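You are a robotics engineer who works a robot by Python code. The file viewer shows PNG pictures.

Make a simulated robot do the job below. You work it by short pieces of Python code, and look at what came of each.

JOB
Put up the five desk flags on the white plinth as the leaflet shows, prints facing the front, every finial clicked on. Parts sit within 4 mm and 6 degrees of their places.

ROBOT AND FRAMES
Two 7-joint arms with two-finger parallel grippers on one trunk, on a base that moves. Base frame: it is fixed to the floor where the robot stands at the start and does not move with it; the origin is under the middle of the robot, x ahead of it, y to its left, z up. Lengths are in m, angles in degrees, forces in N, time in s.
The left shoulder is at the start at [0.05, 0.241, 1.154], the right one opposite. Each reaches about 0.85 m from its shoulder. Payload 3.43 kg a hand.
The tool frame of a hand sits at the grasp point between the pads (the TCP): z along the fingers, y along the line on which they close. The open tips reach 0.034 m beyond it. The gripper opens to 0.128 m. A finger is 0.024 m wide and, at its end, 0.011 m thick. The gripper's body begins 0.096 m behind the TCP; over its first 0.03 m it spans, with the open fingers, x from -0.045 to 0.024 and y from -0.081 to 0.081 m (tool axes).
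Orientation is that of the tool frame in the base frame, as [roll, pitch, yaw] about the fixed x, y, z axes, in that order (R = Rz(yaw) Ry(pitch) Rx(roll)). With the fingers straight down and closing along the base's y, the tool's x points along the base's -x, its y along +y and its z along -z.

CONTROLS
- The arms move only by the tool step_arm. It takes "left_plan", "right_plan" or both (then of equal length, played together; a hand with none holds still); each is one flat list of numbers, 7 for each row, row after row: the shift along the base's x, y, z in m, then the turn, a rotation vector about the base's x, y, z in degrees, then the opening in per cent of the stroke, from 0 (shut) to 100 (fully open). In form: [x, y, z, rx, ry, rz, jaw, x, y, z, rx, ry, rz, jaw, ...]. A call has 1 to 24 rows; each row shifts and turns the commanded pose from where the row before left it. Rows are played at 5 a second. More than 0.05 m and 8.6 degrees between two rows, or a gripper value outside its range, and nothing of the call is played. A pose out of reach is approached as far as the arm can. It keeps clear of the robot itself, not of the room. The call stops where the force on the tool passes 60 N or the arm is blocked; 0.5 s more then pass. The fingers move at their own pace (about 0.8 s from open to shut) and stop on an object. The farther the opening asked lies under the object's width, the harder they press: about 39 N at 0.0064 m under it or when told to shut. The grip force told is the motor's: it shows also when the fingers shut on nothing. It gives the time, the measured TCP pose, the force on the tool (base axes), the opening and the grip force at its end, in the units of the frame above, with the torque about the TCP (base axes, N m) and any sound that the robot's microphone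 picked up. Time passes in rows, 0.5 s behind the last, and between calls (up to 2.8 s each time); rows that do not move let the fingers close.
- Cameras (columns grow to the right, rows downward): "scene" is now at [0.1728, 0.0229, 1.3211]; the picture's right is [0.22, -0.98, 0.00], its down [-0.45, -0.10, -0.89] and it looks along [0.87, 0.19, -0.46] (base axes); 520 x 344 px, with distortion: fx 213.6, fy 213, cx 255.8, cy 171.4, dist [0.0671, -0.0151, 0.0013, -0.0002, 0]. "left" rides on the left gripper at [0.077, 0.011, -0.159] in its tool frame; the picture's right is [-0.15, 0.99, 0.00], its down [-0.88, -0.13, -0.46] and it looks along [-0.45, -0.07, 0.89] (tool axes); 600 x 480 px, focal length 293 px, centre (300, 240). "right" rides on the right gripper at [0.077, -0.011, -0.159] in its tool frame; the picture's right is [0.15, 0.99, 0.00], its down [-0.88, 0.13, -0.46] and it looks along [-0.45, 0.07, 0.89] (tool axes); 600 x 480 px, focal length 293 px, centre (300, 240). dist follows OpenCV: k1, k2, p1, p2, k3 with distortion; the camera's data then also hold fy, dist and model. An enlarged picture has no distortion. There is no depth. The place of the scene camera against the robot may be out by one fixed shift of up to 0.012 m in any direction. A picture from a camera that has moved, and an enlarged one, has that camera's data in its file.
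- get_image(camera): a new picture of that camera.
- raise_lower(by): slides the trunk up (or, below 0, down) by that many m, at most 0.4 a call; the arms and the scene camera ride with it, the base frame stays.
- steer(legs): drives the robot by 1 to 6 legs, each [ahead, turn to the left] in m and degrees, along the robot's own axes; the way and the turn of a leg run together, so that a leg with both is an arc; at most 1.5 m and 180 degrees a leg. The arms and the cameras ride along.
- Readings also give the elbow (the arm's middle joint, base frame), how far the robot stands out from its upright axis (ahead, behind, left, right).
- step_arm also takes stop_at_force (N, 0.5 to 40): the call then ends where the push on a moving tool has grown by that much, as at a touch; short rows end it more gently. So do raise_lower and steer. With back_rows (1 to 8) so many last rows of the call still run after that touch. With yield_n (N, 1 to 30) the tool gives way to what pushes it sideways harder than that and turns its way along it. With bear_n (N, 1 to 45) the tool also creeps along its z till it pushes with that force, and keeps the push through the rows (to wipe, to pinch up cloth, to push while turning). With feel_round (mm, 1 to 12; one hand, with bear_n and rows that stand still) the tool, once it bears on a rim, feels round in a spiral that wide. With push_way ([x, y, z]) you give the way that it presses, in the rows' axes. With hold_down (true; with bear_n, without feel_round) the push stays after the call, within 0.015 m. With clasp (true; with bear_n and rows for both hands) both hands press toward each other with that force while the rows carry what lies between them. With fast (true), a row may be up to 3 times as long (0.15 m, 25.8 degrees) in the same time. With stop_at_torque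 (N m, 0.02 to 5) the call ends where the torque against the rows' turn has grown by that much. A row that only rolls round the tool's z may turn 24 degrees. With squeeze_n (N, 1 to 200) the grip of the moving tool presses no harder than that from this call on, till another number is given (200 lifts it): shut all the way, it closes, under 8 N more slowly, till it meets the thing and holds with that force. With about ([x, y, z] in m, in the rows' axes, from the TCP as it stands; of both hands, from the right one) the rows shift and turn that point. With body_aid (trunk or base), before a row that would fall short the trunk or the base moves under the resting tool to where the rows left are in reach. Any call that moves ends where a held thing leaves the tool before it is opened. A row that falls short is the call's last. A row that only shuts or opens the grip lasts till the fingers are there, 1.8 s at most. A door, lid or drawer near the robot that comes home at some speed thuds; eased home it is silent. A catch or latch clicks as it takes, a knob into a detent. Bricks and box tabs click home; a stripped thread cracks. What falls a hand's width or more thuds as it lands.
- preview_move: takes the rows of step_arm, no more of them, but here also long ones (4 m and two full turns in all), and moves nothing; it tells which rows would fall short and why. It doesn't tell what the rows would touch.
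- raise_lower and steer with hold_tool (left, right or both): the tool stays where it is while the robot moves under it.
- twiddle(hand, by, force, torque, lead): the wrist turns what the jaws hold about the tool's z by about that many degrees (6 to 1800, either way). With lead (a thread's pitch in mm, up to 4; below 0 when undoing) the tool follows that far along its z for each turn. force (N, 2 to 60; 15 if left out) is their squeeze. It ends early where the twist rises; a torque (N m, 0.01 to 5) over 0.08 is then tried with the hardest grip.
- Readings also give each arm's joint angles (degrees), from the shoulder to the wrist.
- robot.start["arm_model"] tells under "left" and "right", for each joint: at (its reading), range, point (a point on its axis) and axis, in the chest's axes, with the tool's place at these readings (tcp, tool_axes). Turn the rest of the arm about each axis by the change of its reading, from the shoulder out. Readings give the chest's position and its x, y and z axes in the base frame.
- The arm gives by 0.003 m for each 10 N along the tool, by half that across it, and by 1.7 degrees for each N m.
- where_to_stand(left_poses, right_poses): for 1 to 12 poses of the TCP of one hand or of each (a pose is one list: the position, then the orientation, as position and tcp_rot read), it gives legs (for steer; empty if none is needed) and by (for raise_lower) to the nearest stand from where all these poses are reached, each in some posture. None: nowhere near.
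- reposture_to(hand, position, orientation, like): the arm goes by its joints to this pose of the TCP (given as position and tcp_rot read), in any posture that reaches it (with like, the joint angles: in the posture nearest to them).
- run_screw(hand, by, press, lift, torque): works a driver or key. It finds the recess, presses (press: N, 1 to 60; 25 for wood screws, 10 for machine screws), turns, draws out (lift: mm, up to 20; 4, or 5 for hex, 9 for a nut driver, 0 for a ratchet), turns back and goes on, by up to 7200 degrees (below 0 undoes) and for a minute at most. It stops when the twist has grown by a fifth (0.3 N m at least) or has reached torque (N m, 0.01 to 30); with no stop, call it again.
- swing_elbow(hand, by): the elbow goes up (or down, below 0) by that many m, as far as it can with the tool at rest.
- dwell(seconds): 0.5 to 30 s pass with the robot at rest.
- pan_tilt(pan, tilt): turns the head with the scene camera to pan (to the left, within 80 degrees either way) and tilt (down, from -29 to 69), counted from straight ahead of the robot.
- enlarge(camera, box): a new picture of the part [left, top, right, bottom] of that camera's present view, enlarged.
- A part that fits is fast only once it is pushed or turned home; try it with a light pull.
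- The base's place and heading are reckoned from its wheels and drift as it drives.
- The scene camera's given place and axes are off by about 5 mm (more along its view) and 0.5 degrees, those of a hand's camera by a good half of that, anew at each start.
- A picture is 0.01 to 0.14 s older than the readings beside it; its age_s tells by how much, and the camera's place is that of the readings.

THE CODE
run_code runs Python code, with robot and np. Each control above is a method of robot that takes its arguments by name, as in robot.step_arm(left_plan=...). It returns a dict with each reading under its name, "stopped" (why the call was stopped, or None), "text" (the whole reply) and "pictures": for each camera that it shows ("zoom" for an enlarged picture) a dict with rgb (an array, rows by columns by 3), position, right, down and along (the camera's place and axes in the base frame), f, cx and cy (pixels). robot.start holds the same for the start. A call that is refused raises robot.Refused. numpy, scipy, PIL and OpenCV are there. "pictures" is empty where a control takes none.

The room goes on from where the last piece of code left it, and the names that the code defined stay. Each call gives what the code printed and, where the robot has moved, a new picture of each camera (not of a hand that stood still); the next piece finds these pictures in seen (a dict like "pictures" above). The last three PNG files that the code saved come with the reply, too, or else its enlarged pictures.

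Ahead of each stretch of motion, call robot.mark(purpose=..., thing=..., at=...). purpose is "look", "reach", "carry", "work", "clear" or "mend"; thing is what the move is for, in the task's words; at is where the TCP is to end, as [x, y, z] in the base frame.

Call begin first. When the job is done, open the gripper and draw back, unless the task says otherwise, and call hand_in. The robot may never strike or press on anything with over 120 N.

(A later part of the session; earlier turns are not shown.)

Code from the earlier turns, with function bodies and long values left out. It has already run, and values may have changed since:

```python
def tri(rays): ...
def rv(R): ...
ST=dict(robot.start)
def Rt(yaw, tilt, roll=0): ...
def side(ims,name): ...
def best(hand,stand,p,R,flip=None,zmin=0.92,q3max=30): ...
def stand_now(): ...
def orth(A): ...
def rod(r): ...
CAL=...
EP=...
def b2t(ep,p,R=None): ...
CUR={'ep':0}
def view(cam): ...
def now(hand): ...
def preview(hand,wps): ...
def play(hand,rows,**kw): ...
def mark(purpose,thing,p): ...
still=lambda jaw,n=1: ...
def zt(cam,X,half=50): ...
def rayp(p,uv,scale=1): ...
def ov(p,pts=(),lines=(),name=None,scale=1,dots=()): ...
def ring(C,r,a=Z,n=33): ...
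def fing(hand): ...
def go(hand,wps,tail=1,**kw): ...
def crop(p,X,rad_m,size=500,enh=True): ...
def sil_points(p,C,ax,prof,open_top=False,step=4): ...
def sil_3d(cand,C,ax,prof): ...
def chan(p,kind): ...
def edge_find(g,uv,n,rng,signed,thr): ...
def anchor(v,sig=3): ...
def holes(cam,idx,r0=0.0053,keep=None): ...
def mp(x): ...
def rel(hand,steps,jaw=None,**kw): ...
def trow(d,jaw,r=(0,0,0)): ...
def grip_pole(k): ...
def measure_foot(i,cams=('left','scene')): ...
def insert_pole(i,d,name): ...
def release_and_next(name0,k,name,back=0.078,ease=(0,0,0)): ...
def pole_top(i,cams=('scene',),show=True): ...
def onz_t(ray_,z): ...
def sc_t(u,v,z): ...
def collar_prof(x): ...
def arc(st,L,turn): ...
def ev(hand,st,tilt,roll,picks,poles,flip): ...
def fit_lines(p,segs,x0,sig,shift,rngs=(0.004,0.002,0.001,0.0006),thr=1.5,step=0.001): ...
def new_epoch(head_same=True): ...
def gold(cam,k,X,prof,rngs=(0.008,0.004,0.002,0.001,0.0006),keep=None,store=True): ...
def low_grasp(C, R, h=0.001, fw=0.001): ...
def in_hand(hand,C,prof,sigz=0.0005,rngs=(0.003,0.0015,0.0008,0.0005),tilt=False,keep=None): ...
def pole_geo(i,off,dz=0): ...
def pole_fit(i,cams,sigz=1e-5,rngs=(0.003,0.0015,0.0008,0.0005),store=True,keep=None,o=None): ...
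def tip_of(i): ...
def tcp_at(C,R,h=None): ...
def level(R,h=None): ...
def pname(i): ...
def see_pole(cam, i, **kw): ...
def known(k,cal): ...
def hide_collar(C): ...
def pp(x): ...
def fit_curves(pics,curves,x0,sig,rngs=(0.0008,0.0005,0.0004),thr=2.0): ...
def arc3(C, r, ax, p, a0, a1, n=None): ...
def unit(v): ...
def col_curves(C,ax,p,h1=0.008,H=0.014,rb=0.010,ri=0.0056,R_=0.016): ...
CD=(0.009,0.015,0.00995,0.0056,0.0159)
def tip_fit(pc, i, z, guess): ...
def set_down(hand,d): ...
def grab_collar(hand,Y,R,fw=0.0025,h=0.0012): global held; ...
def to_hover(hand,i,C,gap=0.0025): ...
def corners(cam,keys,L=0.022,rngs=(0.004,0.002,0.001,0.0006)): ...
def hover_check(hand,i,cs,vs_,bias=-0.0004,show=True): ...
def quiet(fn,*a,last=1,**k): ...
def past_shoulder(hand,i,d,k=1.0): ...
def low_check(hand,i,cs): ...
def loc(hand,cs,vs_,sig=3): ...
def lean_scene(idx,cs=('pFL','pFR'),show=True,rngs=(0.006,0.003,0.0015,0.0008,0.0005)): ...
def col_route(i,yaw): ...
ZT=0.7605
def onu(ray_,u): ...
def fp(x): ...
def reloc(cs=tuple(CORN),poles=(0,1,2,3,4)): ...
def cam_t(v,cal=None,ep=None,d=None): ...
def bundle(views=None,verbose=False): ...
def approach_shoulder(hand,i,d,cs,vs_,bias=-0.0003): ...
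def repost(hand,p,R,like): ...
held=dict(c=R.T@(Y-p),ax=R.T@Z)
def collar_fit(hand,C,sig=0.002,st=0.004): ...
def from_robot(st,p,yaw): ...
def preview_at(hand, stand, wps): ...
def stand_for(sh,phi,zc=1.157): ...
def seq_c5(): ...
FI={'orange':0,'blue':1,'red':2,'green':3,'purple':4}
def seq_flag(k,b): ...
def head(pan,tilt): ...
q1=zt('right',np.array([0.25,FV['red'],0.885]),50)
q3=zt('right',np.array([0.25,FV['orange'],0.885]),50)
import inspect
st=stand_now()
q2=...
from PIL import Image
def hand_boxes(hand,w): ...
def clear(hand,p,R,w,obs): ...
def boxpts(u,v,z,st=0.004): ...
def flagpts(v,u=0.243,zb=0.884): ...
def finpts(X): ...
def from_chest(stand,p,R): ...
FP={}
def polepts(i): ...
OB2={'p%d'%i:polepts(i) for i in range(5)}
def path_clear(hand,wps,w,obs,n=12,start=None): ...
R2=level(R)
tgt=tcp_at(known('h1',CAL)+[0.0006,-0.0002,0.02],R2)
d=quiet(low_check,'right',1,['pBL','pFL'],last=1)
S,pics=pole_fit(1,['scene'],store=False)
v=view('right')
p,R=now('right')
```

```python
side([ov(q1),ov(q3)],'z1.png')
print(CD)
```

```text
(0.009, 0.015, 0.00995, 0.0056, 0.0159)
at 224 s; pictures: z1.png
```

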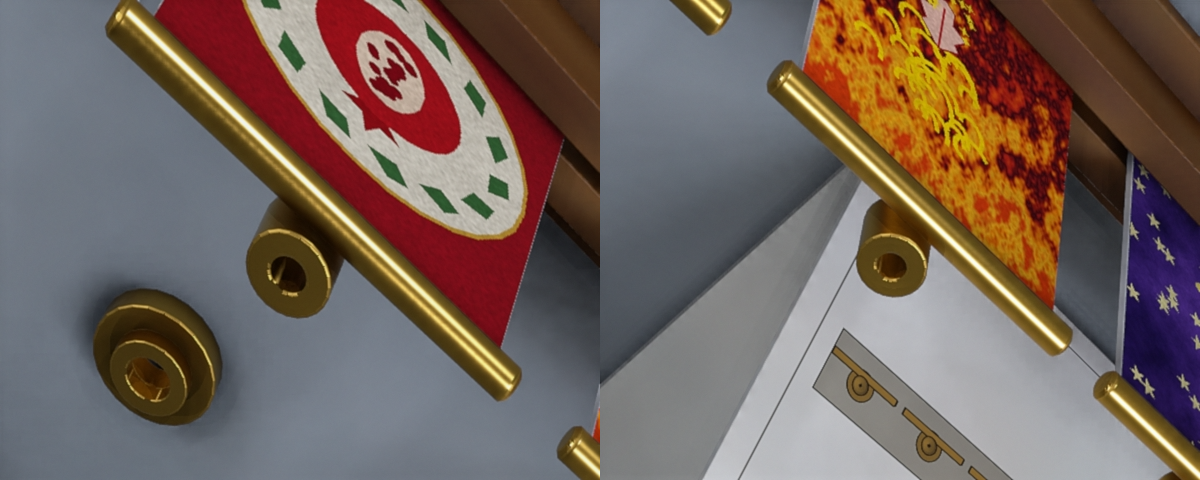

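```python
T,e=tri([rayp(q1,(289,274)),rayp(FP['red','Ar'],(341,278))]);print('red ring top',T,e)
E1,e=tri([rayp(q1,(120,15)),rayp(FP['red','A2'],(412,177))]);print(E1,e)
E2,e=tri([rayp(q1,(510,386)),rayp(FP['red','A2'],(321,467))]);print(E2,e,np.linalg.norm(E1-E2))
To,e=tri([rayp(q3,(292,265)),rayp(FP['orange','A'],(292,330))]);print('orange ring top',To,e)
def flagR(x): return rod(np.array(x[3:6]))
def cyl_lines(A,B,r,p,n=20):
    o=cam_t(p['v'])[0];a=unit(B-A);w=o-A;w=w-(w@a)*a;D=np.linalg.norm(w);w/=D;s=np.cross(a,w);c=r/D
    return [np.linspace(A,B,n)+r*(c*w+sg*np.sqrt(1-c*c)*s) for sg in(-1,1)]
def flag_curves(T,Rf,sh,p,parts=('top','bore','side','bar','ends'),t_bar=((-0.92,-0.3),(0.3,0.92))):
    rr,hr,rb,db,zb,rbar,Lb=sh;ax=Rf[:,2];cs=[]
    if 'top' in parts: cs.append(arc3(T-0.0002*ax,rr,ax,p,0,355,60))
    if 'bore' in parts: cs.append(arc3(T,rb,ax,p,0,350,24))
    if 'side' in parts: cs+=cyl_lines(T-0.001*ax,T-(hr-0.001)*ax,rr,p,12)
    if 'bot' in parts: cs.append(arc3(T-hr*ax,rr,ax,p,-60,60,24))
    B=T+Rf@[-db,0,zb];y=Rf[:,1]
    if 'bar' in parts:
        for a,b in t_bar: cs+=cyl_lines(B+a*Lb*y,B+b*Lb*y,rbar,p,20)
    if 'ends' in parts:
        o=cam_t(p['v'])[0]
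        for sg in(-1,1):
            E=B+sg*Lb*y
            if (o-E)@y*sg>0: cs.append(arc3(E-sg*0.0004*y,rbar-0.0002,y,p,110,250,14))
            else: cs.append(arc3(E-sg*0.0004*y,rbar-0.0002,y,p,-70,70,14))
    return cs
sh0=np.array([0.008,0.012,0.0036,0.0115,-0.005,0.0035,0.045])
mid=(E1+E2)/2;sh0[3]=T[0]-mid[0];sh0[4]=mid[2]-T[2];sh0[6]=np.linalg.norm(E1-E2)/2
pics=[q1,FP['red','A2'],FP['red','Ar']]
def cv_(x,p):
    parts=('top','bore','side','bar','ends') if p is q1 else (('bar','ends') if p is pics[1] else ('top','bore','side','bot'))
    return flag_curves(T+x[:3],rod(x[3:6]),sh0+x[6:],p,parts)
x,info=fit_curves(pics,cv_,np.zeros(13),[.002]*3+[.03]*3+[.001]*7,rngs=(0.002,0.001,0.0006,0.0004))
print(T+x[:3],np.degrees(x[3:6]),(sh0+x[6:])*1000,info)
side([ov(p_,dots=p_['dots']) for p_ in pics],'z1.png')
```

```text
red ring top [ 0.2538 -0.4536  0.8902] [np.float64(7.612950138640707e-05), np.float64(7.612950138646294e-05)]
[ 0.2426 -0.4966  0.8836] [np.float64(0.00011425839829812293), np.float64(0.0001142583982980487)]
[ 0.2428 -0.4102  0.8838] [np.float64(0.0002213124216173348), np.float64(0.00022131242161736207)] 0.08639586413416123
orange ring top [ 0.2535 -0.3517  0.8904] [np.float64(0.00021366673005017325), np.float64(0.00021366673005036692)]
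[ 0.2539 -0.4536  0.8903] [0.0693 0.0375 0.1104] [ 7.9311 13.4706  3.2987 10.0761 -6.6574  2.9349 44.3997] [(215, 216, 0.031), (106, 108, 0.084), (123, 132, 0.102)]
at 224 s; pictures: z1.png
```

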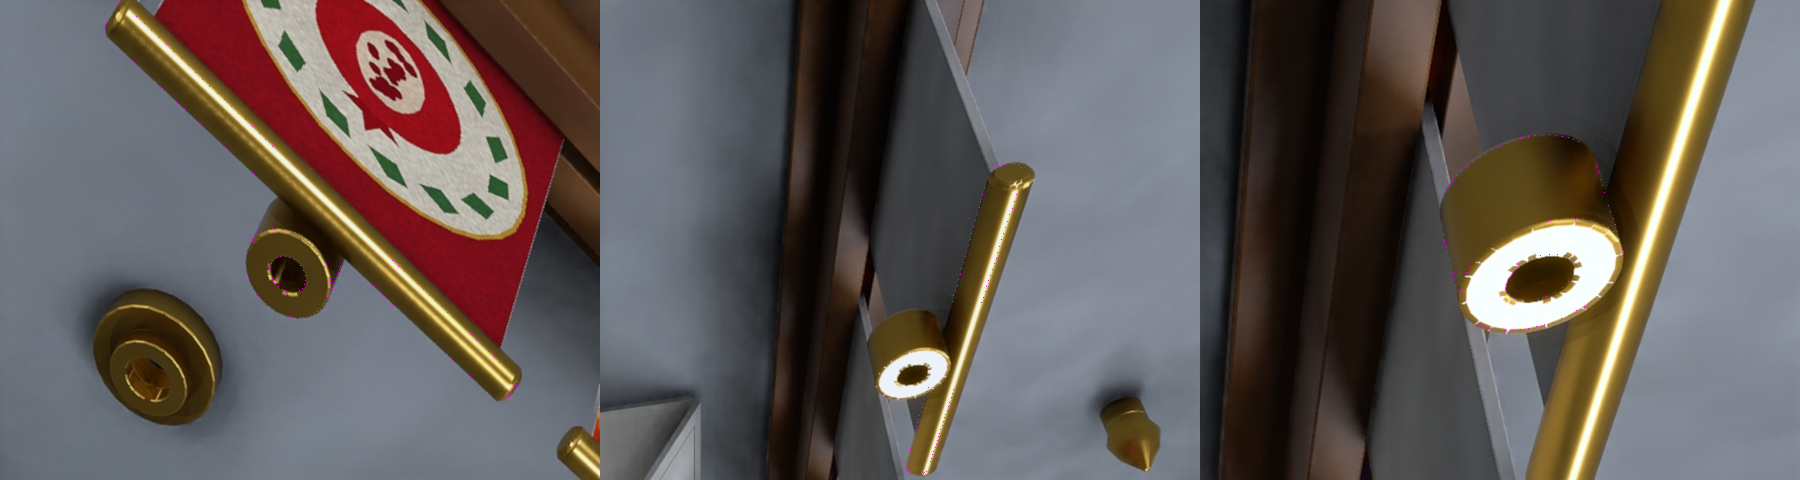

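```python
T=T+x[:3]
sh0=np.array([0.008,0.014,0.0034,0.011,-0.007,0.0035,0.045])
x,info=fit_curves(pics,cv_,np.zeros(13),[.001]*3+[.01]*3+[.001]*7,rngs=(0.0006,0.0005,0.0004))
print(T+x[:3],np.degrees(x[3:6]),(sh0+x[6:])*1000,info)
side([ov(crop(pics[0],T,0.03,600,False),dots=pics[0]['dots']),ov(crop(pics[1],T+[-0.01,-0.01,-0.007],0.04,600,False),dots=pics[1]['dots'])],'z1.png')
# card edges
for uv in[(398,168),(338,0),(388,172),(326,0)]:
    print(onz_t(rayp(FP['red','A2'],uv),0.88) if uv[1]>100 else None, [ (lambda o,d:o+d*(-0.4936-o[1])/d[1])(*rayp(FP['red','A2'],uv))])
for uv in[(502,345),(563,140)]: print(onu(rayp(q1,uv),0.2425))
for uv in[(487,226),(478,235),(530,138),(437,157),(570,130),(473,28),(502,20),(385,45),(275,68),(268,45)]: print(uv,onz_t(rayp(FP['rack','B'],uv),0.79))
```

```text
[ 0.2539 -0.4536  0.8903] [-0.0511  0.0885  0.0647] [ 7.9386 13.4493  3.2993 11.1287 -6.8388  3.9401 43.8499] [(216, 216, 0.024), (106, 108, 0.056), (125, 132, 0.09)]
[ 0.2443 -0.4966  0.88  ] [array([ 0.2427, -0.4936,  0.8758])]
None [array([ 0.2404, -0.4936,  0.8063])]
[ 0.246  -0.4962  0.88  ] [array([ 0.2446, -0.4936,  0.8764])]
None [array([ 0.2428, -0.4936,  0.8048])]
[ 0.2425 -0.4144  0.8739]
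[ 0.2425 -0.4138  0.7822]
(487, 226) [ 0.2418 -0.4955  0.79  ]
(478, 235) [ 0.2423 -0.4941  0.79  ]
(530, 138) [ 0.2426 -0.5097  0.79  ]
(437, 157) [ 0.252  -0.5092  0.79  ]
(570, 130) [ 0.2388 -0.5099  0.79  ]
(473, 28) [ 0.2545 -0.5268  0.79  ]
(502, 20) [ 0.252  -0.5271  0.79  ]
(385, 45) [ 0.2628 -0.5269  0.79  ]
(275, 68) [ 0.2737 -0.5268  0.79  ]
(268, 45) [ 0.2751 -0.53    0.79  ]
at 224 s; pictures: z1.png
```

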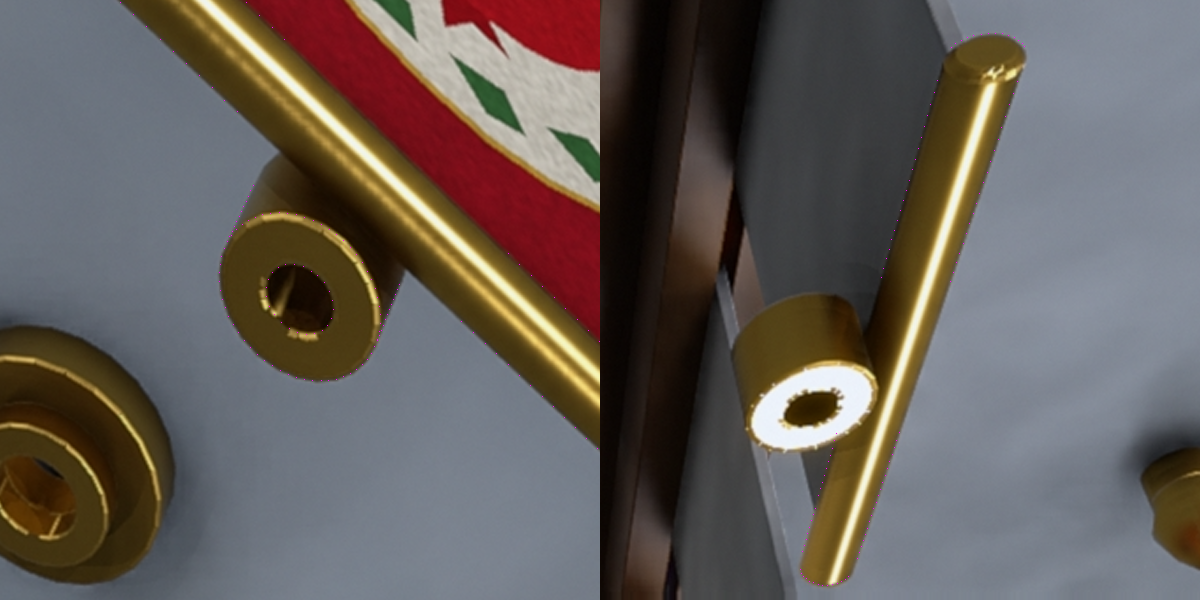

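```python
SHF=np.array([0.00795,0.014,0.0033,0.0111,-0.007,0.00395,0.0439])
FT={'red':np.array([0.2539,-0.4536,0.8903]),'orange':np.array([0.2537,-0.3516,0.8903]),'purple':np.array([0.2537,-0.2496,0.8903]),'green':np.array([0.2537,-0.1476,0.8903]),'blue':np.array([0.2537,-0.0456,0.8903])}
def flag_tcp(T,R,zg=0.024,Rf=np.eye(3)):
    # T: ring top centre
    return T+Rf@[-0.0036,0,-0.007]-zg*R[:,2]
def seq_flag2(k,b):
    R=Rt(90,b,180);i=FI[k];s=known('V%d'%i,CAL)+[0,0,0.014];T=FT[k]
    up=0.023+0.128
    return [(flag_tcp(x,R),R) for x in (T+[0,0,0.08],T,T+[0,0,0.05],s+[0.06,0,up],s+[-0.008,0,up],s,s+[0,0,0.08])]
st=stand_now();print(st)
for dz in (0,0.08):
  s_=(st[0],st[1],st[2],st[3]+dz);print('dz',dz)
  for k in FT:
    for b in (-10,0,10,20,30):
        sc=[best('right',s_,w[0],w[1],-1,q3max=30) for w in seq_flag2(k,b)]
        print(k,b,[int(s) for s,q in sc], sc[1][1].round(0) if sc[1][1] is not None else None, sc[4][1].round(0) if sc[4][1] is not None else None)
```

```text
Traceback (most recent call last):
  File "code162", line 10, in <module>
    st=stand_now();print(st)
  File "code24", line 6, in stand_now
    c,A=chest(); t=T(c); return (t[0],t[1],np.degrees(np.arctan2(A[1,0],A[0,0])-th),t[2])
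                   ~^^^
TypeError: 'numpy.ndarray' object is not callable
at 224 s; pictures: none, as the robot has not moved
```

```python
import types,dis
mine={'T','E1','E2','OBS','OB2','FP','FT','To','mid','pics','sh0','SHF','C5','R1','R2','hi','lo','pre','clear','boxpts','finpts','flagpts','q0','e','m','t','x','v','c','s','g','p','r','d','R','C','Y','S','q','k','st','info','tgt','wps','ax','pc','uv','f','n','im','nm','yaw','tilt'}
def gl(code):
    s={i.argval for i in dis.get_instructions(code) if i.opname=='LOAD_GLOBAL'}
    for c_ in code.co_consts:
        if isinstance(c_,types.CodeType): s|=gl(c_)
    return s
for n_,f_ in list(globals().items()):
    if isinstance(f_,types.FunctionType) and f_.__globals__ is globals():
        u_=gl(f_.__code__)&mine
        if u_: print(n_,u_)
```

```text
stand_now {'T'}
mp {'ax'}
col_route {'R', 'p'}
flagpts {'boxpts'}
finpts {'boxpts'}
polepts {'boxpts'}
path_clear {'clear'}
cv_ {'pics', 'T', 'sh0'}
seq_flag2 {'FT'}
at 224 s; pictures: none, as the robot has not moved
```

```python
def stand_now():
    ep=EP[CUR['ep']];c,A=b2t(ep,CUR['sp']-ep['off'],orth(np.array(ST['chest axes']).T))
    return (float(c[0]),float(c[1]),float(np.degrees(np.arctan2(A[1,0],A[0,0]))),float(c[2]))
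st=stand_now();print(st)
for dz in (0,0.08):
  s_=(st[0],st[1],st[2],st[3]+dz);print('dz',dz)
  for k in FT:
    for b in (-10,0,10,20,30):
        sc=[best('right',s_,w[0],w[1],-1,q3max=30) for w in seq_flag2(k,b)]
        print(k,b,[int(s) for s,q in sc], sc[1][1].round(0) if sc[1][1] is not None else None, sc[4][1].round(0) if sc[4][1] is not None else None)
print(robot.start['arm_model']['right'])
```

```text
(-0.36613642903284627, -0.18608256095549042, 33.3768197040395, 1.1525374305156633)
dz 0
red -10 [7, 9, 6, 11, 13, 29, 20] [  28.   80.  -23.   94.   74. -103.  -50.] [ 146.    2. -122.   70.  150. -102.   -5.]
red 0 [4, 11, 6, 20, 20, 34, 27] [   2.   79.    8.   92.   79. -100.  -56.] [ 143.   13. -110.   81.  141.  -95.    4.]
red 10 [7, 15, 10, 26, 27, 35, 34] [-11.  75.  25.  89.  84. -98. -62.] [ 140.   22. -103.   91.  134.  -88.    9.]
red 20 [-2, -98, -98, 33, 33, 26, 34] None [136.  31. -96. 101. 127. -81.  15.]
red 30 [-98, -98, -98, 39, 33, 17, 25] None [124.  39. -81. 110. 116. -80.  22.]
orange -10 [18, 19, 20, -99, -99, -99, -99] [ 118.   69. -128.   94.   93.  -86.  -35.] None
orange 0 [14, 14, 13, -99, -99, 3, -1] [  45.   73.  -37.   95.   79. -100.  -42.] None
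orange 10 [11, 17, 13, 6, 10, 16, 14] [ 24.  73. -12.  94.  83. -97. -47.] [116. -13. -90.  44. 111. -94.   3.]
orange 20 [13, 20, 15, 22, 21, 25, 24] [  8.  70.   7.  93.  87. -94. -54.] [116.  -1. -90.  64. 110. -80.  11.]
orange 30 [16, 22, 18, 32, 30, 33, 32] [ -0.  66.  19.  90.  91. -93. -60.] [116.   8. -91.  79. 106. -68.  17.]
purple -10 [21, 27, 23, 17, 18, 12, 17] [ 106.   55. -115.   87.   95.  -87.  -26.] [ 151.   41. -117.  119.  138.  -97.    8.]
purple 0 [25, 27, 28, 17, 18, 6, 12] [ 110.   61. -120.   91.  100.  -78.  -30.] [ 151.   51. -113.  124.  135.  -94.   10.]
purple 10 [22, 23, 21, 21, 15, 0, 6] [ 58.  67. -51.  94.  84. -92. -35.] [134.  63. -90. 129. 129. -97.  15.]
purple 20 [18, 23, 19, 17, 10, -3, 2] [ 35.  65. -23.  95.  84. -91. -40.] [  94.   66.  -44.  134.  123. -104.   21.]
purple 30 [21, 27, 23, 15, 5, -6, -1] [ 21.  63.  -6.  94.  87. -88. -47.] [  65.   62.   -9.  138.  119. -108.   22.]
green -10 [24, 29, 25, 18, 19, 31, 27] [ 103.   37. -115.   74.  101.  -86.  -23.] [ 150.   21. -119.   98.  145.  -95.    3.]
green 0 [28, 35, 31, 21, 22, 23, 30] [ 102.   46. -111.   81.  101.  -79.  -24.] [ 145.   32. -108.  105.  137.  -92.   10.]
green 10 [34, 35, 36, 27, 27, 15, 22] [  99.   54. -106.   86.  101.  -73.  -27.] [ 142.   42. -102.  113.  132.  -88.   13.]
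green 20 [30, 31, 29, 30, 24, 8, 15] [ 65.  59. -59.  90.  87. -81. -30.] [124.  50. -79. 120. 122. -90.  21.]
green 30 [28, 31, 29, 26, 16, 2, 8] [ 42.  56. -29.  92.  83. -83. -36.] [100.  53. -51. 127. 113. -94.  26.]
blue -10 [22, 27, 25, -2, 6, 16, 13] [  99.   16. -116.   50.  108.  -87.  -27.] [ 130.  -16. -118.   40.  143. -108.   -7.]
blue 0 [29, 34, 31, 17, 19, 26, 23] [ 100.   27. -113.   62.  107.  -79.  -24.] [ 132.   -4. -109.   59.  136.  -96.    1.]
blue 10 [36, 41, 38, 28, 29, 34, 32] [  96.   37. -102.   72.  101.  -74.  -23.] [ 133.    6. -106.   74.  133.  -84.    7.]
blue 20 [42, 45, 44, 38, 38, 42, 41] [ 91.  45. -97.  79. 100. -66. -25.] [129.  16. -98.  87. 123. -76.  14.]
blue 30 [39, 42, 39, 45, 45, 34, 39] [ 64.  48. -58.  84.  85. -73. -28.] [123.  24. -90.  98. 111. -70.  21.]
dz 0.08
red -10 [9, 16, 11, 20, 22, 32, 29] [ 12.  71. -11.  92.  63. -99. -52.] [ 137.    6. -116.   82.  140.  -93.    4.]
red 0 [11, 18, 14, 27, 29, 37, 34] [ -0.  68.   7.  90.  68. -96. -59.] [ 135.   16. -109.   93.  133.  -86.   11.]
red 10 [15, 22, 17, 34, 34, 30, 35] [ -9.  68.  17.  86.  77. -91. -66.] [ 135.   25. -107.  103.  128.  -77.   14.]
red 20 [-98, 23, 19, 39, 32, 22, 26] [-12.  64.  25.  81.  82. -91. -74.] [120.  35. -88. 112. 112. -80.  23.]
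red 30 [-98, 25, -98, 32, 23, 14, 17] [-14.  63.  28.  74.  91. -89. -82.] [ 95.  37. -60. 121.  96. -90.  29.]
orange -10 [19, 21, 20, -99, -99, -99, -99] [ 104.   68. -125.   91.   89.  -76.  -34.] None
orange 0 [14, 21, 17, -99, 0, 4, 3] [ 30.  68. -30.  92.  71. -93. -44.] [ 106.  -23.  -90.   30.  103. -100.   -3.]
orange 10 [17, 23, 19, 14, 14, 16, 16] [ 14.  67.  -9.  92.  75. -90. -51.] [107.  -8. -90.  56. 104. -87.   9.]
orange 20 [20, 26, 22, 25, 24, 25, 25] [  3.  63.   5.  90.  80. -87. -59.] [106.   1. -91.  73. 100. -75.  16.]
orange 30 [22, 28, 24, 34, 32, 33, 33] [ -2.  59.  15.  86.  85. -87. -67.] [106.   9. -92.  86.  94. -64.  23.]
purple -10 [27, 34, 30, 23, 16, 11, 12] [  92.   54. -110.   85.   89.  -81.  -25.] [ 126.   47. -102.  128.  122.  -97.   21.]
purple 0 [27, 28, 28, 20, 10, 4, 6] [  94.   61. -112.   89.   93.  -72.  -30.] [ 104.   56.  -73.  134.  115. -104.   25.]
purple 10 [23, 27, 24, 15, 4, 0, 0] [ 39.  61. -37.  91.  74. -88. -38.] [  81.   60.  -46.  139.  111. -107.   25.]
purple 20 [23, 29, 26, 11, 0, -4, -3] [ 25.  60. -20.  91.  77. -84. -45.] [  54.   55.  -13.  144.  107. -114.   23.]
purple 30 [27, 33, 29, 8, -3, -5, -6] [ 14.  57.  -6.  90.  82. -81. -53.] [  36.   49.    9.  148.  105. -116.   17.]
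green -10 [29, 32, 31, 24, 28, 28, 31] [  90.   37. -108.   71.   92.  -82.  -22.] [ 141.   23. -118.  108.  136.  -86.   10.]
green 0 [35, 39, 36, 28, 28, 20, 23] [  87.   45. -102.   78.   91.  -76.  -24.] [ 134.   35. -107.  116.  126.  -85.   17.]
green 10 [35, 37, 36, 30, 20, 12, 15] [  87.   53. -102.   84.   94.  -66.  -27.] [111.  45. -78. 123. 113. -94.  26.]
green 20 [31, 36, 32, 23, 13, 5, 8] [ 48.  54. -48.  87.  78. -77. -34.] [  87.   47.  -52.  131.  103. -101.   29.]
green 30 [31, 38, 34, 17, 6, 0, 2] [ 32.  52. -28.  88.  77. -76. -42.] [  66.   42.  -27.  137.   95. -108.   28.]
blue -10 [27, 32, 30, 11, 13, 18, 16] [  89.   15. -112.   46.  100.  -82.  -27.] [ 121.  -10. -109.   55.  129. -100.    3.]
blue 0 [34, 39, 36, 24, 23, 27, 26] [  89.   26. -107.   59.   98.  -74.  -24.] [ 119.    1. -100.   71.  121.  -91.   11.]
blue 10 [41, 45, 43, 34, 32, 35, 34] [ 83.  36. -96.  69.  92. -70. -24.] [118.  10. -97.  84. 115. -82.  16.]
blue 20 [45, 47, 45, 43, 41, 41, 42] [ 73.  43. -81.  75.  88. -66. -27.] [116.  18. -93.  96. 108. -74.  22.]
blue 30 [42, 46, 42, 46, 37, 33, 34] [ 51.  43. -51.  80.  78. -69. -34.] [103.  25. -80. 107.  92. -74.  28.]
{'at': [-15.36, 117.26, 12.81, 108.24, 113.98, -78.28, 22.52], 'range': [[-66.0, 170.0], [-23.0, 147.0], [-147.0, 147.0], [2.0, 144.0], [-164.0, 164.0], [-115.0, 115.0], [-172.0, 172.0]], 'point': [[0.05, -0.1768, 0.0], [0.05, -0.2412, 0.0], [0.0613, -0.3238, 0.0411], [0.1075, -0.5147, 0.1356], [0.2028, -0.495, 0.124], [0.3874, -0.4185, 0.0826], [0.3874, -0.4185, 0.0276]], 'axis': [[0.0, -1.0, 0.0], [-0.9643, 0.0, 0.2649], [0.1213, -0.8889, 0.4417], [0.0158, 0.4466, 0.8946], [0.9046, 0.3748, -0.2031], [0.3828, -0.9238, 0.0001], [0.0001, -0.0001, -1.0]], 'slides': [False, False, False, False, False, False, False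], 'tcp': [0.3874, -0.4185, -0.1534], 'tool_axes': [[-1.0, 0.0002, -0.0001], [0.0002, 1.0, -0.0001], [0.0001, -0.0001, -1.0]]}
at 224 s; pictures: none, as the robot has not moved
```

```python
BETA={'blue':15,'green':0,'purple':0,'orange':20,'red':8}
p,R=now('right');Rb=Rt(90,BETA['blue'],180)
gB=flag_tcp(FT['blue'],Rb)
wps=[(p+[0,0,0.225],R,42),((0.13,0.04,1.08),Rt(58,24,180),32),(gB+[0,0,0.08],Rb),(gB+[0,0,0.03],Rb)]
print(preview('right',wps+[(gB,Rb)]+seq_flag2('blue',15)[2:]))
def lf_pts():
    # leaning leaflet, front face and a margin
    return np.array([[0.305+(z-ZT)*0.42,v,z] for z in np.arange(ZT,0.975,0.01) for v in np.arange(-0.30,0.091,0.01)])
OB2['leaflet']=lf_pts()
for k in FT: OB2[k]=flagpts(FT[k][1])
print(path_clear('right',wps,0.054,{k:OB2[k] for k in OB2 if k!='blue'}))
print(clear('right',gB,Rb,0.041,{k:OB2[k] for k in ('leaflet','green')}))
```

```text
every row is in reach
[(0.021, 'p1', 'tip-1', np.float64(0.09)), (0.025, 'p1', 'tip1', np.float64(0.18)), (0.08, 'green', 'tip1', np.float64(1.0)), (0.052, 'green', 'tip1', np.float64(1.0))]
{'leaflet': (0.059, 'fin-1'), 'green': (0.039, 'fin1')}
at 224 s; pictures: scene
```

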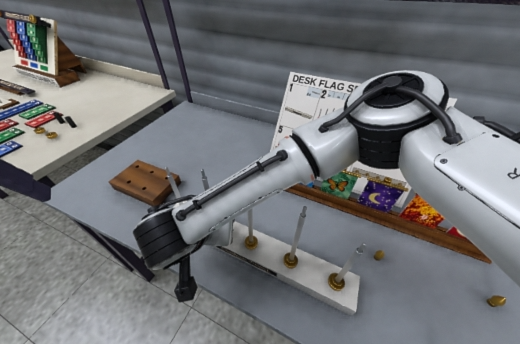

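```python
mark('clear','fifth collar',p+[0,0,0.225])
r=play('right',still(42,1))
mark('reach','blue flag',gB)
r=go('right',wps,rnd=0.035,tail=2)
def flag_fit(hand,T,Rf=np.eye(3),sig=(.002,.002,.0005),sr=(.003,.02,.02),parts=('top','bore','side','bar','ends'),rngs=(0.002,0.001,0.0006,0.0004),half=62,t_bar=((-0.92,-0.3),(0.3,0.92)),pc=None):
    pc=pc or zt(hand,T+Rf@[-0.008,0,-0.005],half)
    x,info=fit_curves([pc],lambda x,p:flag_curves(T+x[:3],rod(x[3:6])@Rf,SHF,p,parts,t_bar),np.zeros(6),list(sig)+list(sr),rngs=rngs)
    print('flag fit',(x[:3]*1000).round(2),np.degrees(x[3:]).round(2),info);return T+x[:3],rod(x[3:6])@Rf,pc
Tb,Rf,pc=flag_fit('right',FT['blue'],half=75)
ov(pc,[Tb],fing('right'),dots=pc['dots'],name='z2.png')
lean_scene([0,1,2,3,4])
```

```text
t 224.9 stop: None {'left_mean force': [0.15, 0.11, -0.02], 'right_mean force': [-0.3, -0.18, -0.14], "right joints allow a turn about the tool's z of": [110.0, -160.0]} 
  p [-0.0112  0.0943  0.8315] F [-0.   0.2 -0.2] M [ 0.02  0.03 -0.02] w 0.0537 0.0 q [90.8, -4.1, -114.1, 97.6, 56.5, -83.8, 123.4] zc 1.1525
t 229.4 stop: None {'left_mean force': [0.07, -0.03, -0.38], 'right_mean force': [-0.13, 0.08, -0.07], "right joints allow a turn about the tool's z of": [190.0, -150.0]} 
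  p [ 0.251  -0.051   0.9358] F [ 0.   0.5 -0.5] M [-0.03 -0.02 -0.02] w 0.0408 0.1 q [90.1, 41.2, -88.1, 75.4, 95.4, -77.9, -23.2] zc 1.1525
  rows 22 err mm [ 0.9  0.8 -0.7] deg [ 0.17 -0.1   0.24]
flag fit [-0.32  0.   -0.54] [-0.07  0.63  0.12] [(214, 216, 0.061)]
pole 0 ['scene'] off mm [ 0.08 -0.23] dz 0.0 [(232, 0.07)]
pole 1 ['scene'] off mm [ 0.02 -0.07] dz -0.0 [(228, 0.08)]
pole 2 ['scene'] off mm [-0.28  0.52] dz -0.0 [(234, 0.07)]
pole 3 ['scene'] off mm [ 0.33 -0.18] dz -0.0 [(227, 0.06)]
pole 4 ['scene'] off mm [-0.15 -0.05] dz -0.0 [(223, 0.06)]
at 229 s; pictures: scene, right, z2.png, z1.png
```

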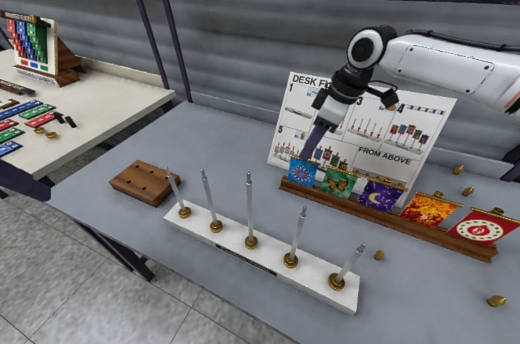

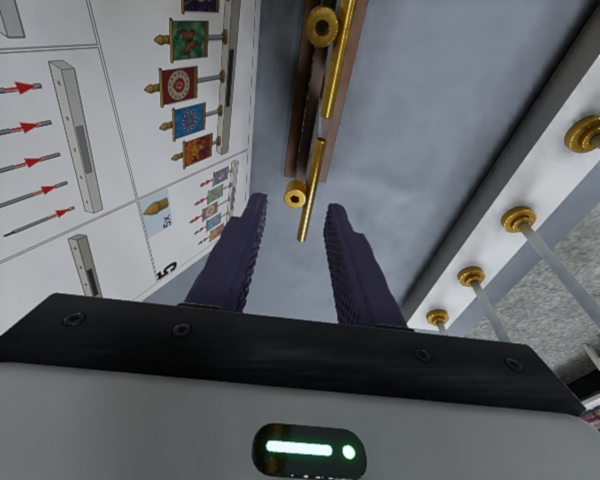

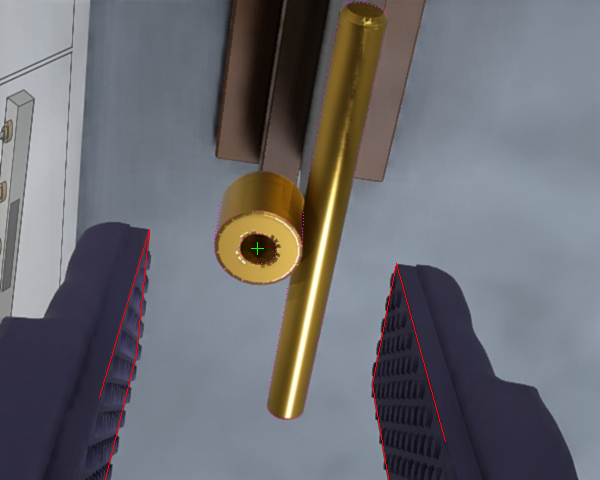

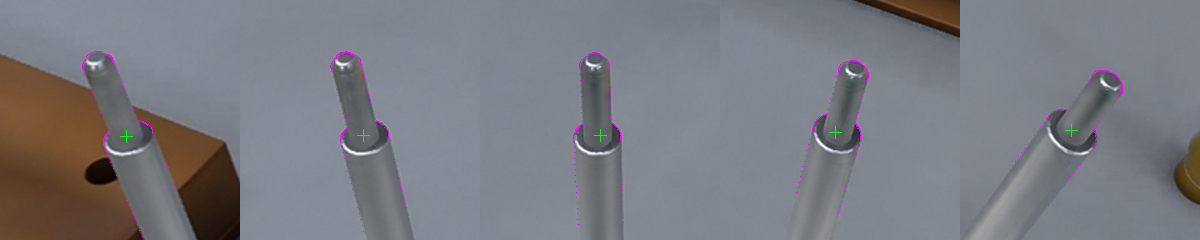

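```python
a=robot.enlarge(camera='right',box=[110,0,270,200])['pictures']['zoom']['rgb'];Image.fromarray(np.rot90(a,-1).copy()).resize((960,1200)).save('z1.png')
a=robot.enlarge(camera='scene',box=[355,135,445,195])['pictures']['zoom']['rgb'];Image.fromarray(a).save('z2.png')
```

```text
at 229 s; pictures: z1.png, z2.png
```

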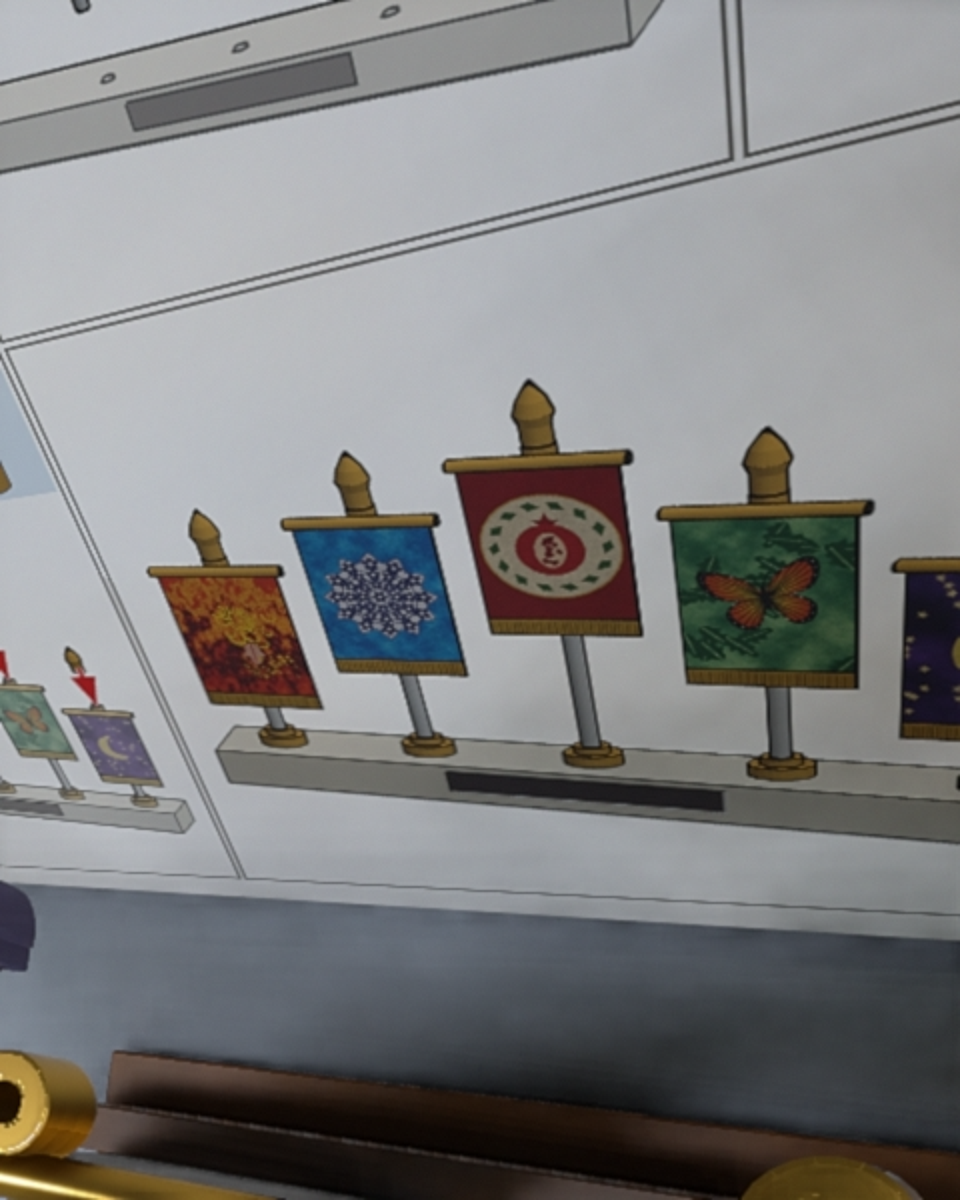

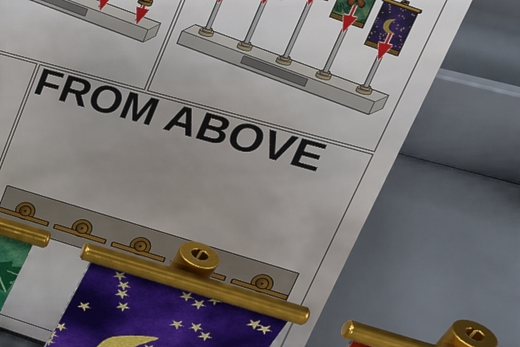

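```python
def grab_flag(hand,T,Rf,R):
    global hf
    g=flag_tcp(T,R,Rf=Rf);p,_=now(hand);d=g-p
    n=max(3,int(np.ceil(-d[2]/0.012)));w=np.array([1.2]*(n-1)+[0.6]);w/=w.sum()
    r=rel(hand,[(d[0]*a,d[1]*a,d[2]*b) for a,b in zip([.6,.4]+[0]*(n-2),w)]+[(0,0,0,0,0,0,0)])
    p,R=now(hand);print('grasp err',((p-g)*1000).round(1))
    T2,Rf2,pc=flag_fit(hand,T,Rf,sig=(.002,.002,.0005),sr=(.003,.015,.015),half=85,parts=('top','bore','bar','ends'),t_bar=((-0.92,-0.4),(0.45,0.92)),rngs=(0.0015,0.0008,0.0005,0.0004))
    hf=dict(c=R.T@(T2-p),R=R.T@Rf2);print(hf['c'],np.degrees(rv(Rf2)));return pc
pc=grab_flag('right',Tb,Rf,Rb)
ov(pc,[],fing('right'),dots=pc['dots'],name='z1.png')
```

```text
t 231.1 stop: None {"right joints allow a turn about the tool's z of": [190.0, -150.0]} 
  p [ 0.249  -0.0548  0.907 ] F [-0.9 -0.1  0.2] M [ 0.01 -0.03  0.01] w 0.0217 39.1 q [87.7, 42.0, -89.8, 76.5, 94.5, -74.3, -23.1] zc 1.1539
grasp err [-0.7 -3.   1.1]
flag fit [-0.79 -0.53  0.37] [ 0.01 -0.67 -0.15] [(190, 192, 0.065)]
[-0.0039 -0.0036  0.0186] [-0.0569 -0.0406 -0.0238]
at 231 s; pictures: scene, right, z1.png
```

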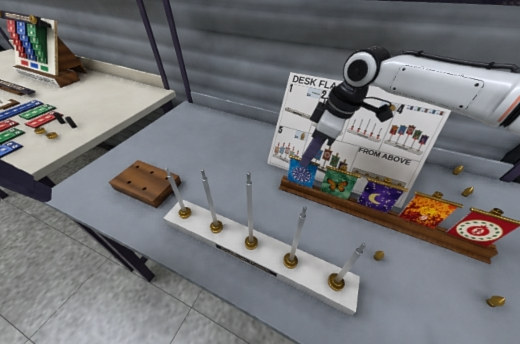

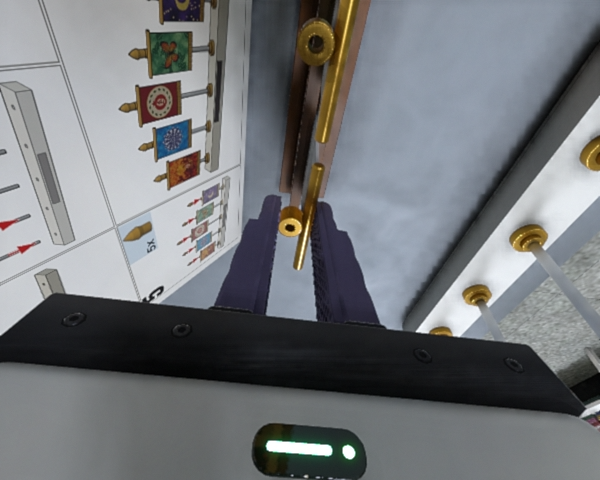

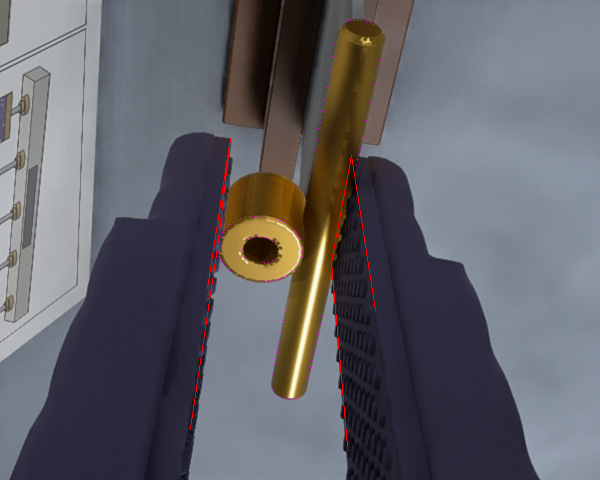

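```python
def flag_pose(hand):
    p,R=now(hand);return p+R@hf['c'],R@hf['R']
def flag_R(Rf=np.eye(3)): return Rf@hf['R'].T
def flag_at(T,R): return np.array(T)-R@hf['c']
def flag_route(hand,i,gap=0.02,via=None):
    p,R=now(hand);Rp=flag_R();tp=tip_of(i)+[0,0,0.014];up=0.130
    w=[(p+[0,0,0.06],R)]
    if via is not None: w+=[(flag_at(x,Rp),Rp) for x in via]
    return w+[(flag_at(tp+[0.05,0,up],Rp),Rp),(flag_at(tp+[-0.009,0,up],Rp),Rp),(flag_at(tp+[-0.006,0,0.06],Rp),Rp),(flag_at(tp+[0,0,gap],Rp),Rp)]
wps=flag_route('right',1)
t=preview('right',wps+[(wps[-1][0]-[0,0,0.043],wps[-1][1])]);print(t)
if t.startswith('every'):
    mark('carry','blue flag',wps[-1][0]-[0,0,0.043])
    r=go('right',wps,tail=2,vmax=0.035)
    loc('right',['pBL','pFL'],[0,1,2])
    T_,Rf=flag_pose('right')
    T_,Rf,pc=flag_fit('right',T_,Rf,sig=(.0006,.0006,.0006),sr=(.01,.01,.01),half=85,parts=('top','bore','bar','ends'),t_bar=((-0.92,-0.4),(0.45,0.92)),rngs=(0.001,0.0006,0.0004))
    print((T_-[0,0,0.014]-tip_of(1))*1000,np.degrees(rv(Rf)))
    ov(pc,[tip_of(1)],dots=pc['dots'],name='z1.png')
```

```text
every row is in reach
t 235.2 stop: None {'left_mean force': [-0.31, 0.1, 0.12], 'right_mean force': [0.36, 0.12, -0.33], "right joints allow a turn about the tool's z of": [150.0, -190.0]} 
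  p [-0.0042  0.0911  1.0532] F [-0.3 -0.6  0.7] M [-0.03  0.02 -0.04] w 0.0217 38.9 q [105.5, 15.8, -86.0, 92.7, 99.8, -83.2, 21.7] zc 1.1549
  rows 20 err mm [-0.6  1.6 -1.6] deg [-0.    0.   -0.05]
right pBL [ 0.44 -1.78] (32, 38, 0.04) True
right pFL [2.32 0.25] (14, 38, 0.05) False
pole 0 ['right'] off mm [ 0.44 -0.56] dz -0.0 [(223, 0.12)]
pole 1 ['right'] off mm [ 0.38 -0.1 ] dz -0.0 [(245, 0.04)]
pole 2 ['right'] off mm [-0.08  0.25] dz -0.0 [(192, 0.02)]
d [-0.3 -0.4  0.1] [ 0.29 -0.05  0.18]
flag fit [-0.12  0.02 -0.34] [ 0.45 -0.52  0.29] [(188, 192, 0.052)]
[-1.0184  1.346  18.2047] [ 0.7358 -0.5676  0.4189]
at 235 s; pictures: scene, right, z1.png
```

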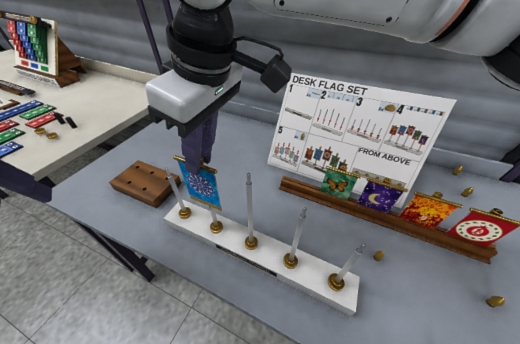

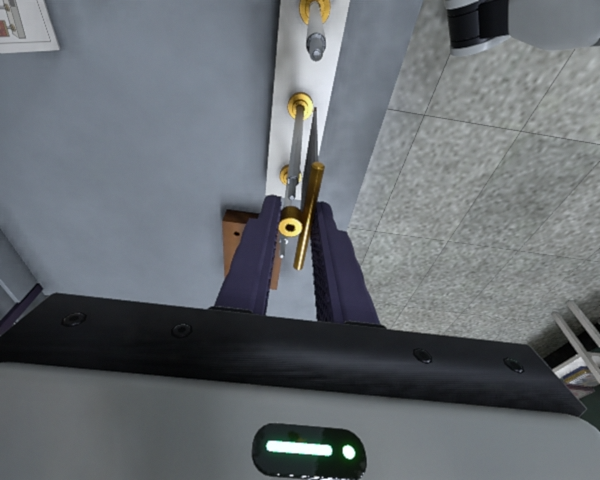

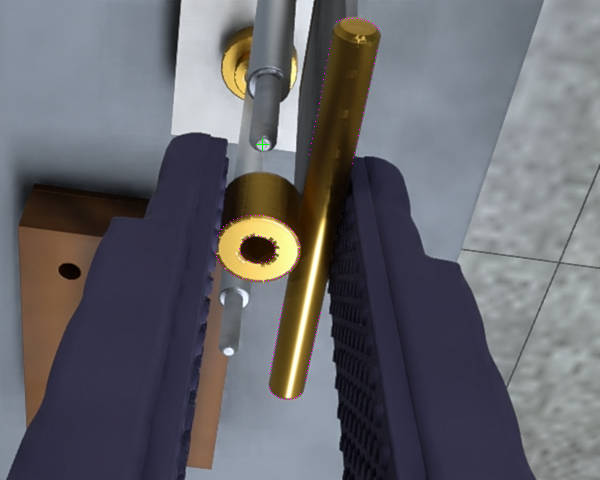

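```python
FPARTS=('top','bore','bar','ends');FBAR=((-0.92,-0.4),(0.45,0.92))
def flag_check(hand,i,vs_,cs=(),name='z1.png',upd=True):
    v=view(hand);v['obs'].clear();v['d']=np.zeros(6)
    loc(hand,list(cs),vs_);T_,Rf=flag_pose(hand)
    T_,Rf,pc=flag_fit(hand,T_,Rf,sig=(.0004,.0004,.0003),sr=(.006,.006,.006),half=85,parts=FPARTS,t_bar=FBAR,rngs=(0.001,0.0006,0.0004))
    d=T_-0.014*Rf[:,2]-tip_of(i);print('ring bottom - tip',(d*1000).round(2),'rot',np.degrees(rv(Rf)).round(2))
    ov(pc,[tip_of(i)],dots=pc['dots'],name=name);return d,Rf
d,Rf=flag_check('right',1,[0,1,2])
```

```text
pole 0 ['right'] off mm [ 0.44 -0.54] dz -0.0 [(223, 0.12)]
pole 1 ['right'] off mm [ 0.38 -0.11] dz -0.0 [(246, 0.04)]
pole 2 ['right'] off mm [-0.08  0.25] dz -0.0 [(192, 0.02)]
d [-0.1 -0.4  0.7] [0.08 0.06 0.15]
flag fit [-0.09 -0.06 -0.24] [ 0.38 -0.37  0.3 ] [(188, 192, 0.057)]
ring bottom - tip [-0.79  1.3  18.89] rot [ 0.45 -0.31  0.4 ]
at 235 s; pictures: z1.png
```

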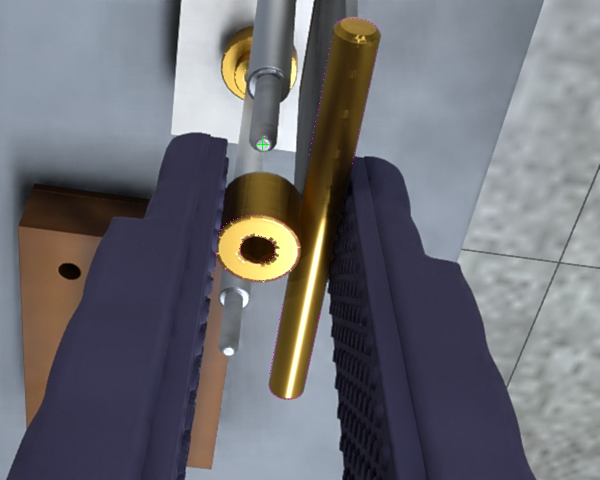

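```python
def flag_down(hand,i,d,k=0.5):
    h=d[2];c=-d[:2]*k
    n=int(np.ceil((h-0.002)/0.005))
    rows=[(c[0]*w,c[1]*w,-(h-0.002)/n) for w in ([.6,.4]+[0]*n)[:n]]
    rows+=[(0,0,-0.0025),(0,0,-0.0025),(0,0,-0.004),(0,0,-0.005),(0,0,-0.005),(0,0,-0.003),(0,0,-0.002),(0,0,-0.0015),(0,0,-0.001),(0,0,0)]
    r=rel(hand,rows,stop_at_force=3);T_,Rf=flag_pose(hand)
    print('ring bottom - shoulder',((T_-0.014*Rf[:,2]-known('V%d'%i,CAL))*1000).round(2));return r
r=flag_down('right',1,d)
d,Rf=flag_check('right',1,[0,2])
```

```text
t 237.1 stop: stopped in row 7 (right hand): the force on the tool changed by as much as was asked; the commanded pose now lies on the row's line, as far along as the tool got {"right joints allow a turn about the tool's z of": [150.0, -190.0], 'stopped in row 7 (right hand)': "the force on the tool changed by as much as was asked; the commanded pose now lies on the row's line, as far along as the tool got"} 
  p [-0.0041  0.0919  1.0351] F [ 0.1 -1.1  1.2] M [ 0.01 -0.01  0.  ] w 0.0217 38.7 q [103.7, 16.0, -87.0, 93.8, 97.9, -81.7, 22.2] zc 1.1549
ring bottom - shoulder [-0.46  2.43 23.28]
pole 0 ['right'] off mm [ 0.13 -0.37] dz -0.0 [(252, 0.07)]
pole 2 ['right'] off mm [-0.2  0.4] dz -0.0 [(205, 0.02)]
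d [ 0.1 -0.5  0.8] [0.04 0.03 0.08]
flag fit [-0.09 -0.08 -0.19] [ 0.36 -0.44  0.31] [(189, 192, 0.056)]
ring bottom - tip [-0.36  1.92  0.86] rot [ 0.41 -0.46  0.41]
at 237 s; pictures: scene, right, z1.png
```

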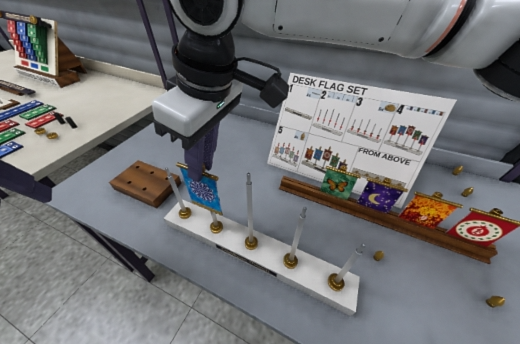

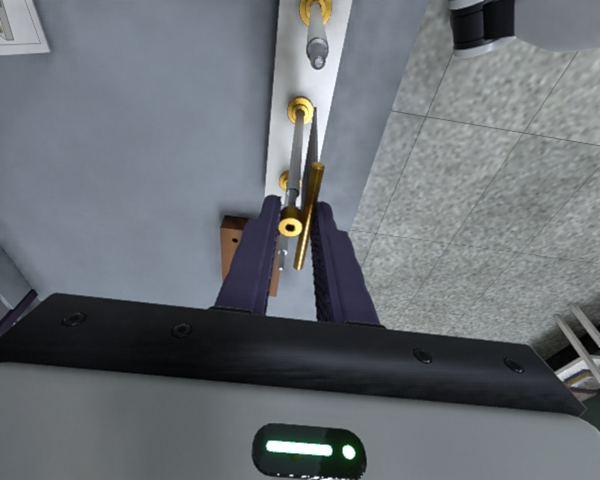

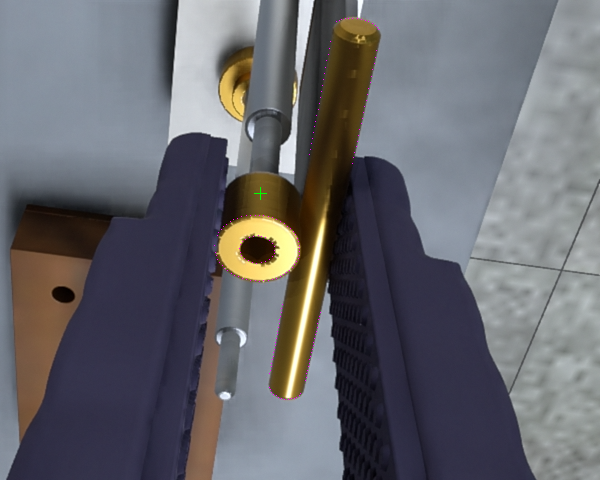

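```python
r=rel('right',[(0,-0.0003,0.0012),(0.0003,-0.0015,0.0002),(0,0,0)])
d,Rf=flag_check('right',1,[0,1,2])
print(lean_scene([0,2],show=False))
```

```text
t 237.8 stop: None {"right joints allow a turn about the tool's z of": [150.0, -190.0]} 
  p [-0.0024  0.0895  1.0368] F [-0.2  0.5 -0.5] M [ 0.02  0.   -0.01] w 0.0217 39.3 q [103.8, 16.5, -86.8, 94.2, 97.9, -81.9, 22.2] zc 1.1549
pole 0 ['right'] off mm [1.19 0.04] dz -0.0 [(252, 0.15)]
pole 1 ['right'] off mm [1.02 0.28] dz -0.0 [(170, 0.05)]
pole 2 ['right'] off mm [0.38 0.35] dz -0.0 [(210, 0.03)]
d [-0.7 -0.4  0. ] [0.08 0.09 0.23]
flag fit [-0.08 -0.12 -0.14] [ 0.33 -0.45  0.31] [(189, 192, 0.061)]
ring bottom - tip [ 0.5  -0.27  1.92] rot [ 0.5  -0.51  0.49]
pole 0 ['scene'] off mm [ 0.05 -0.27] dz 0.0 [(228, 0.06)]
pole 2 ['scene'] off mm [-0.39  0.47] dz -0.0 [(237, 0.05)]
[array([ 0.0001, -0.0003]), array([-0.0004,  0.0005])]
at 238 s; pictures: scene, z1.png
```

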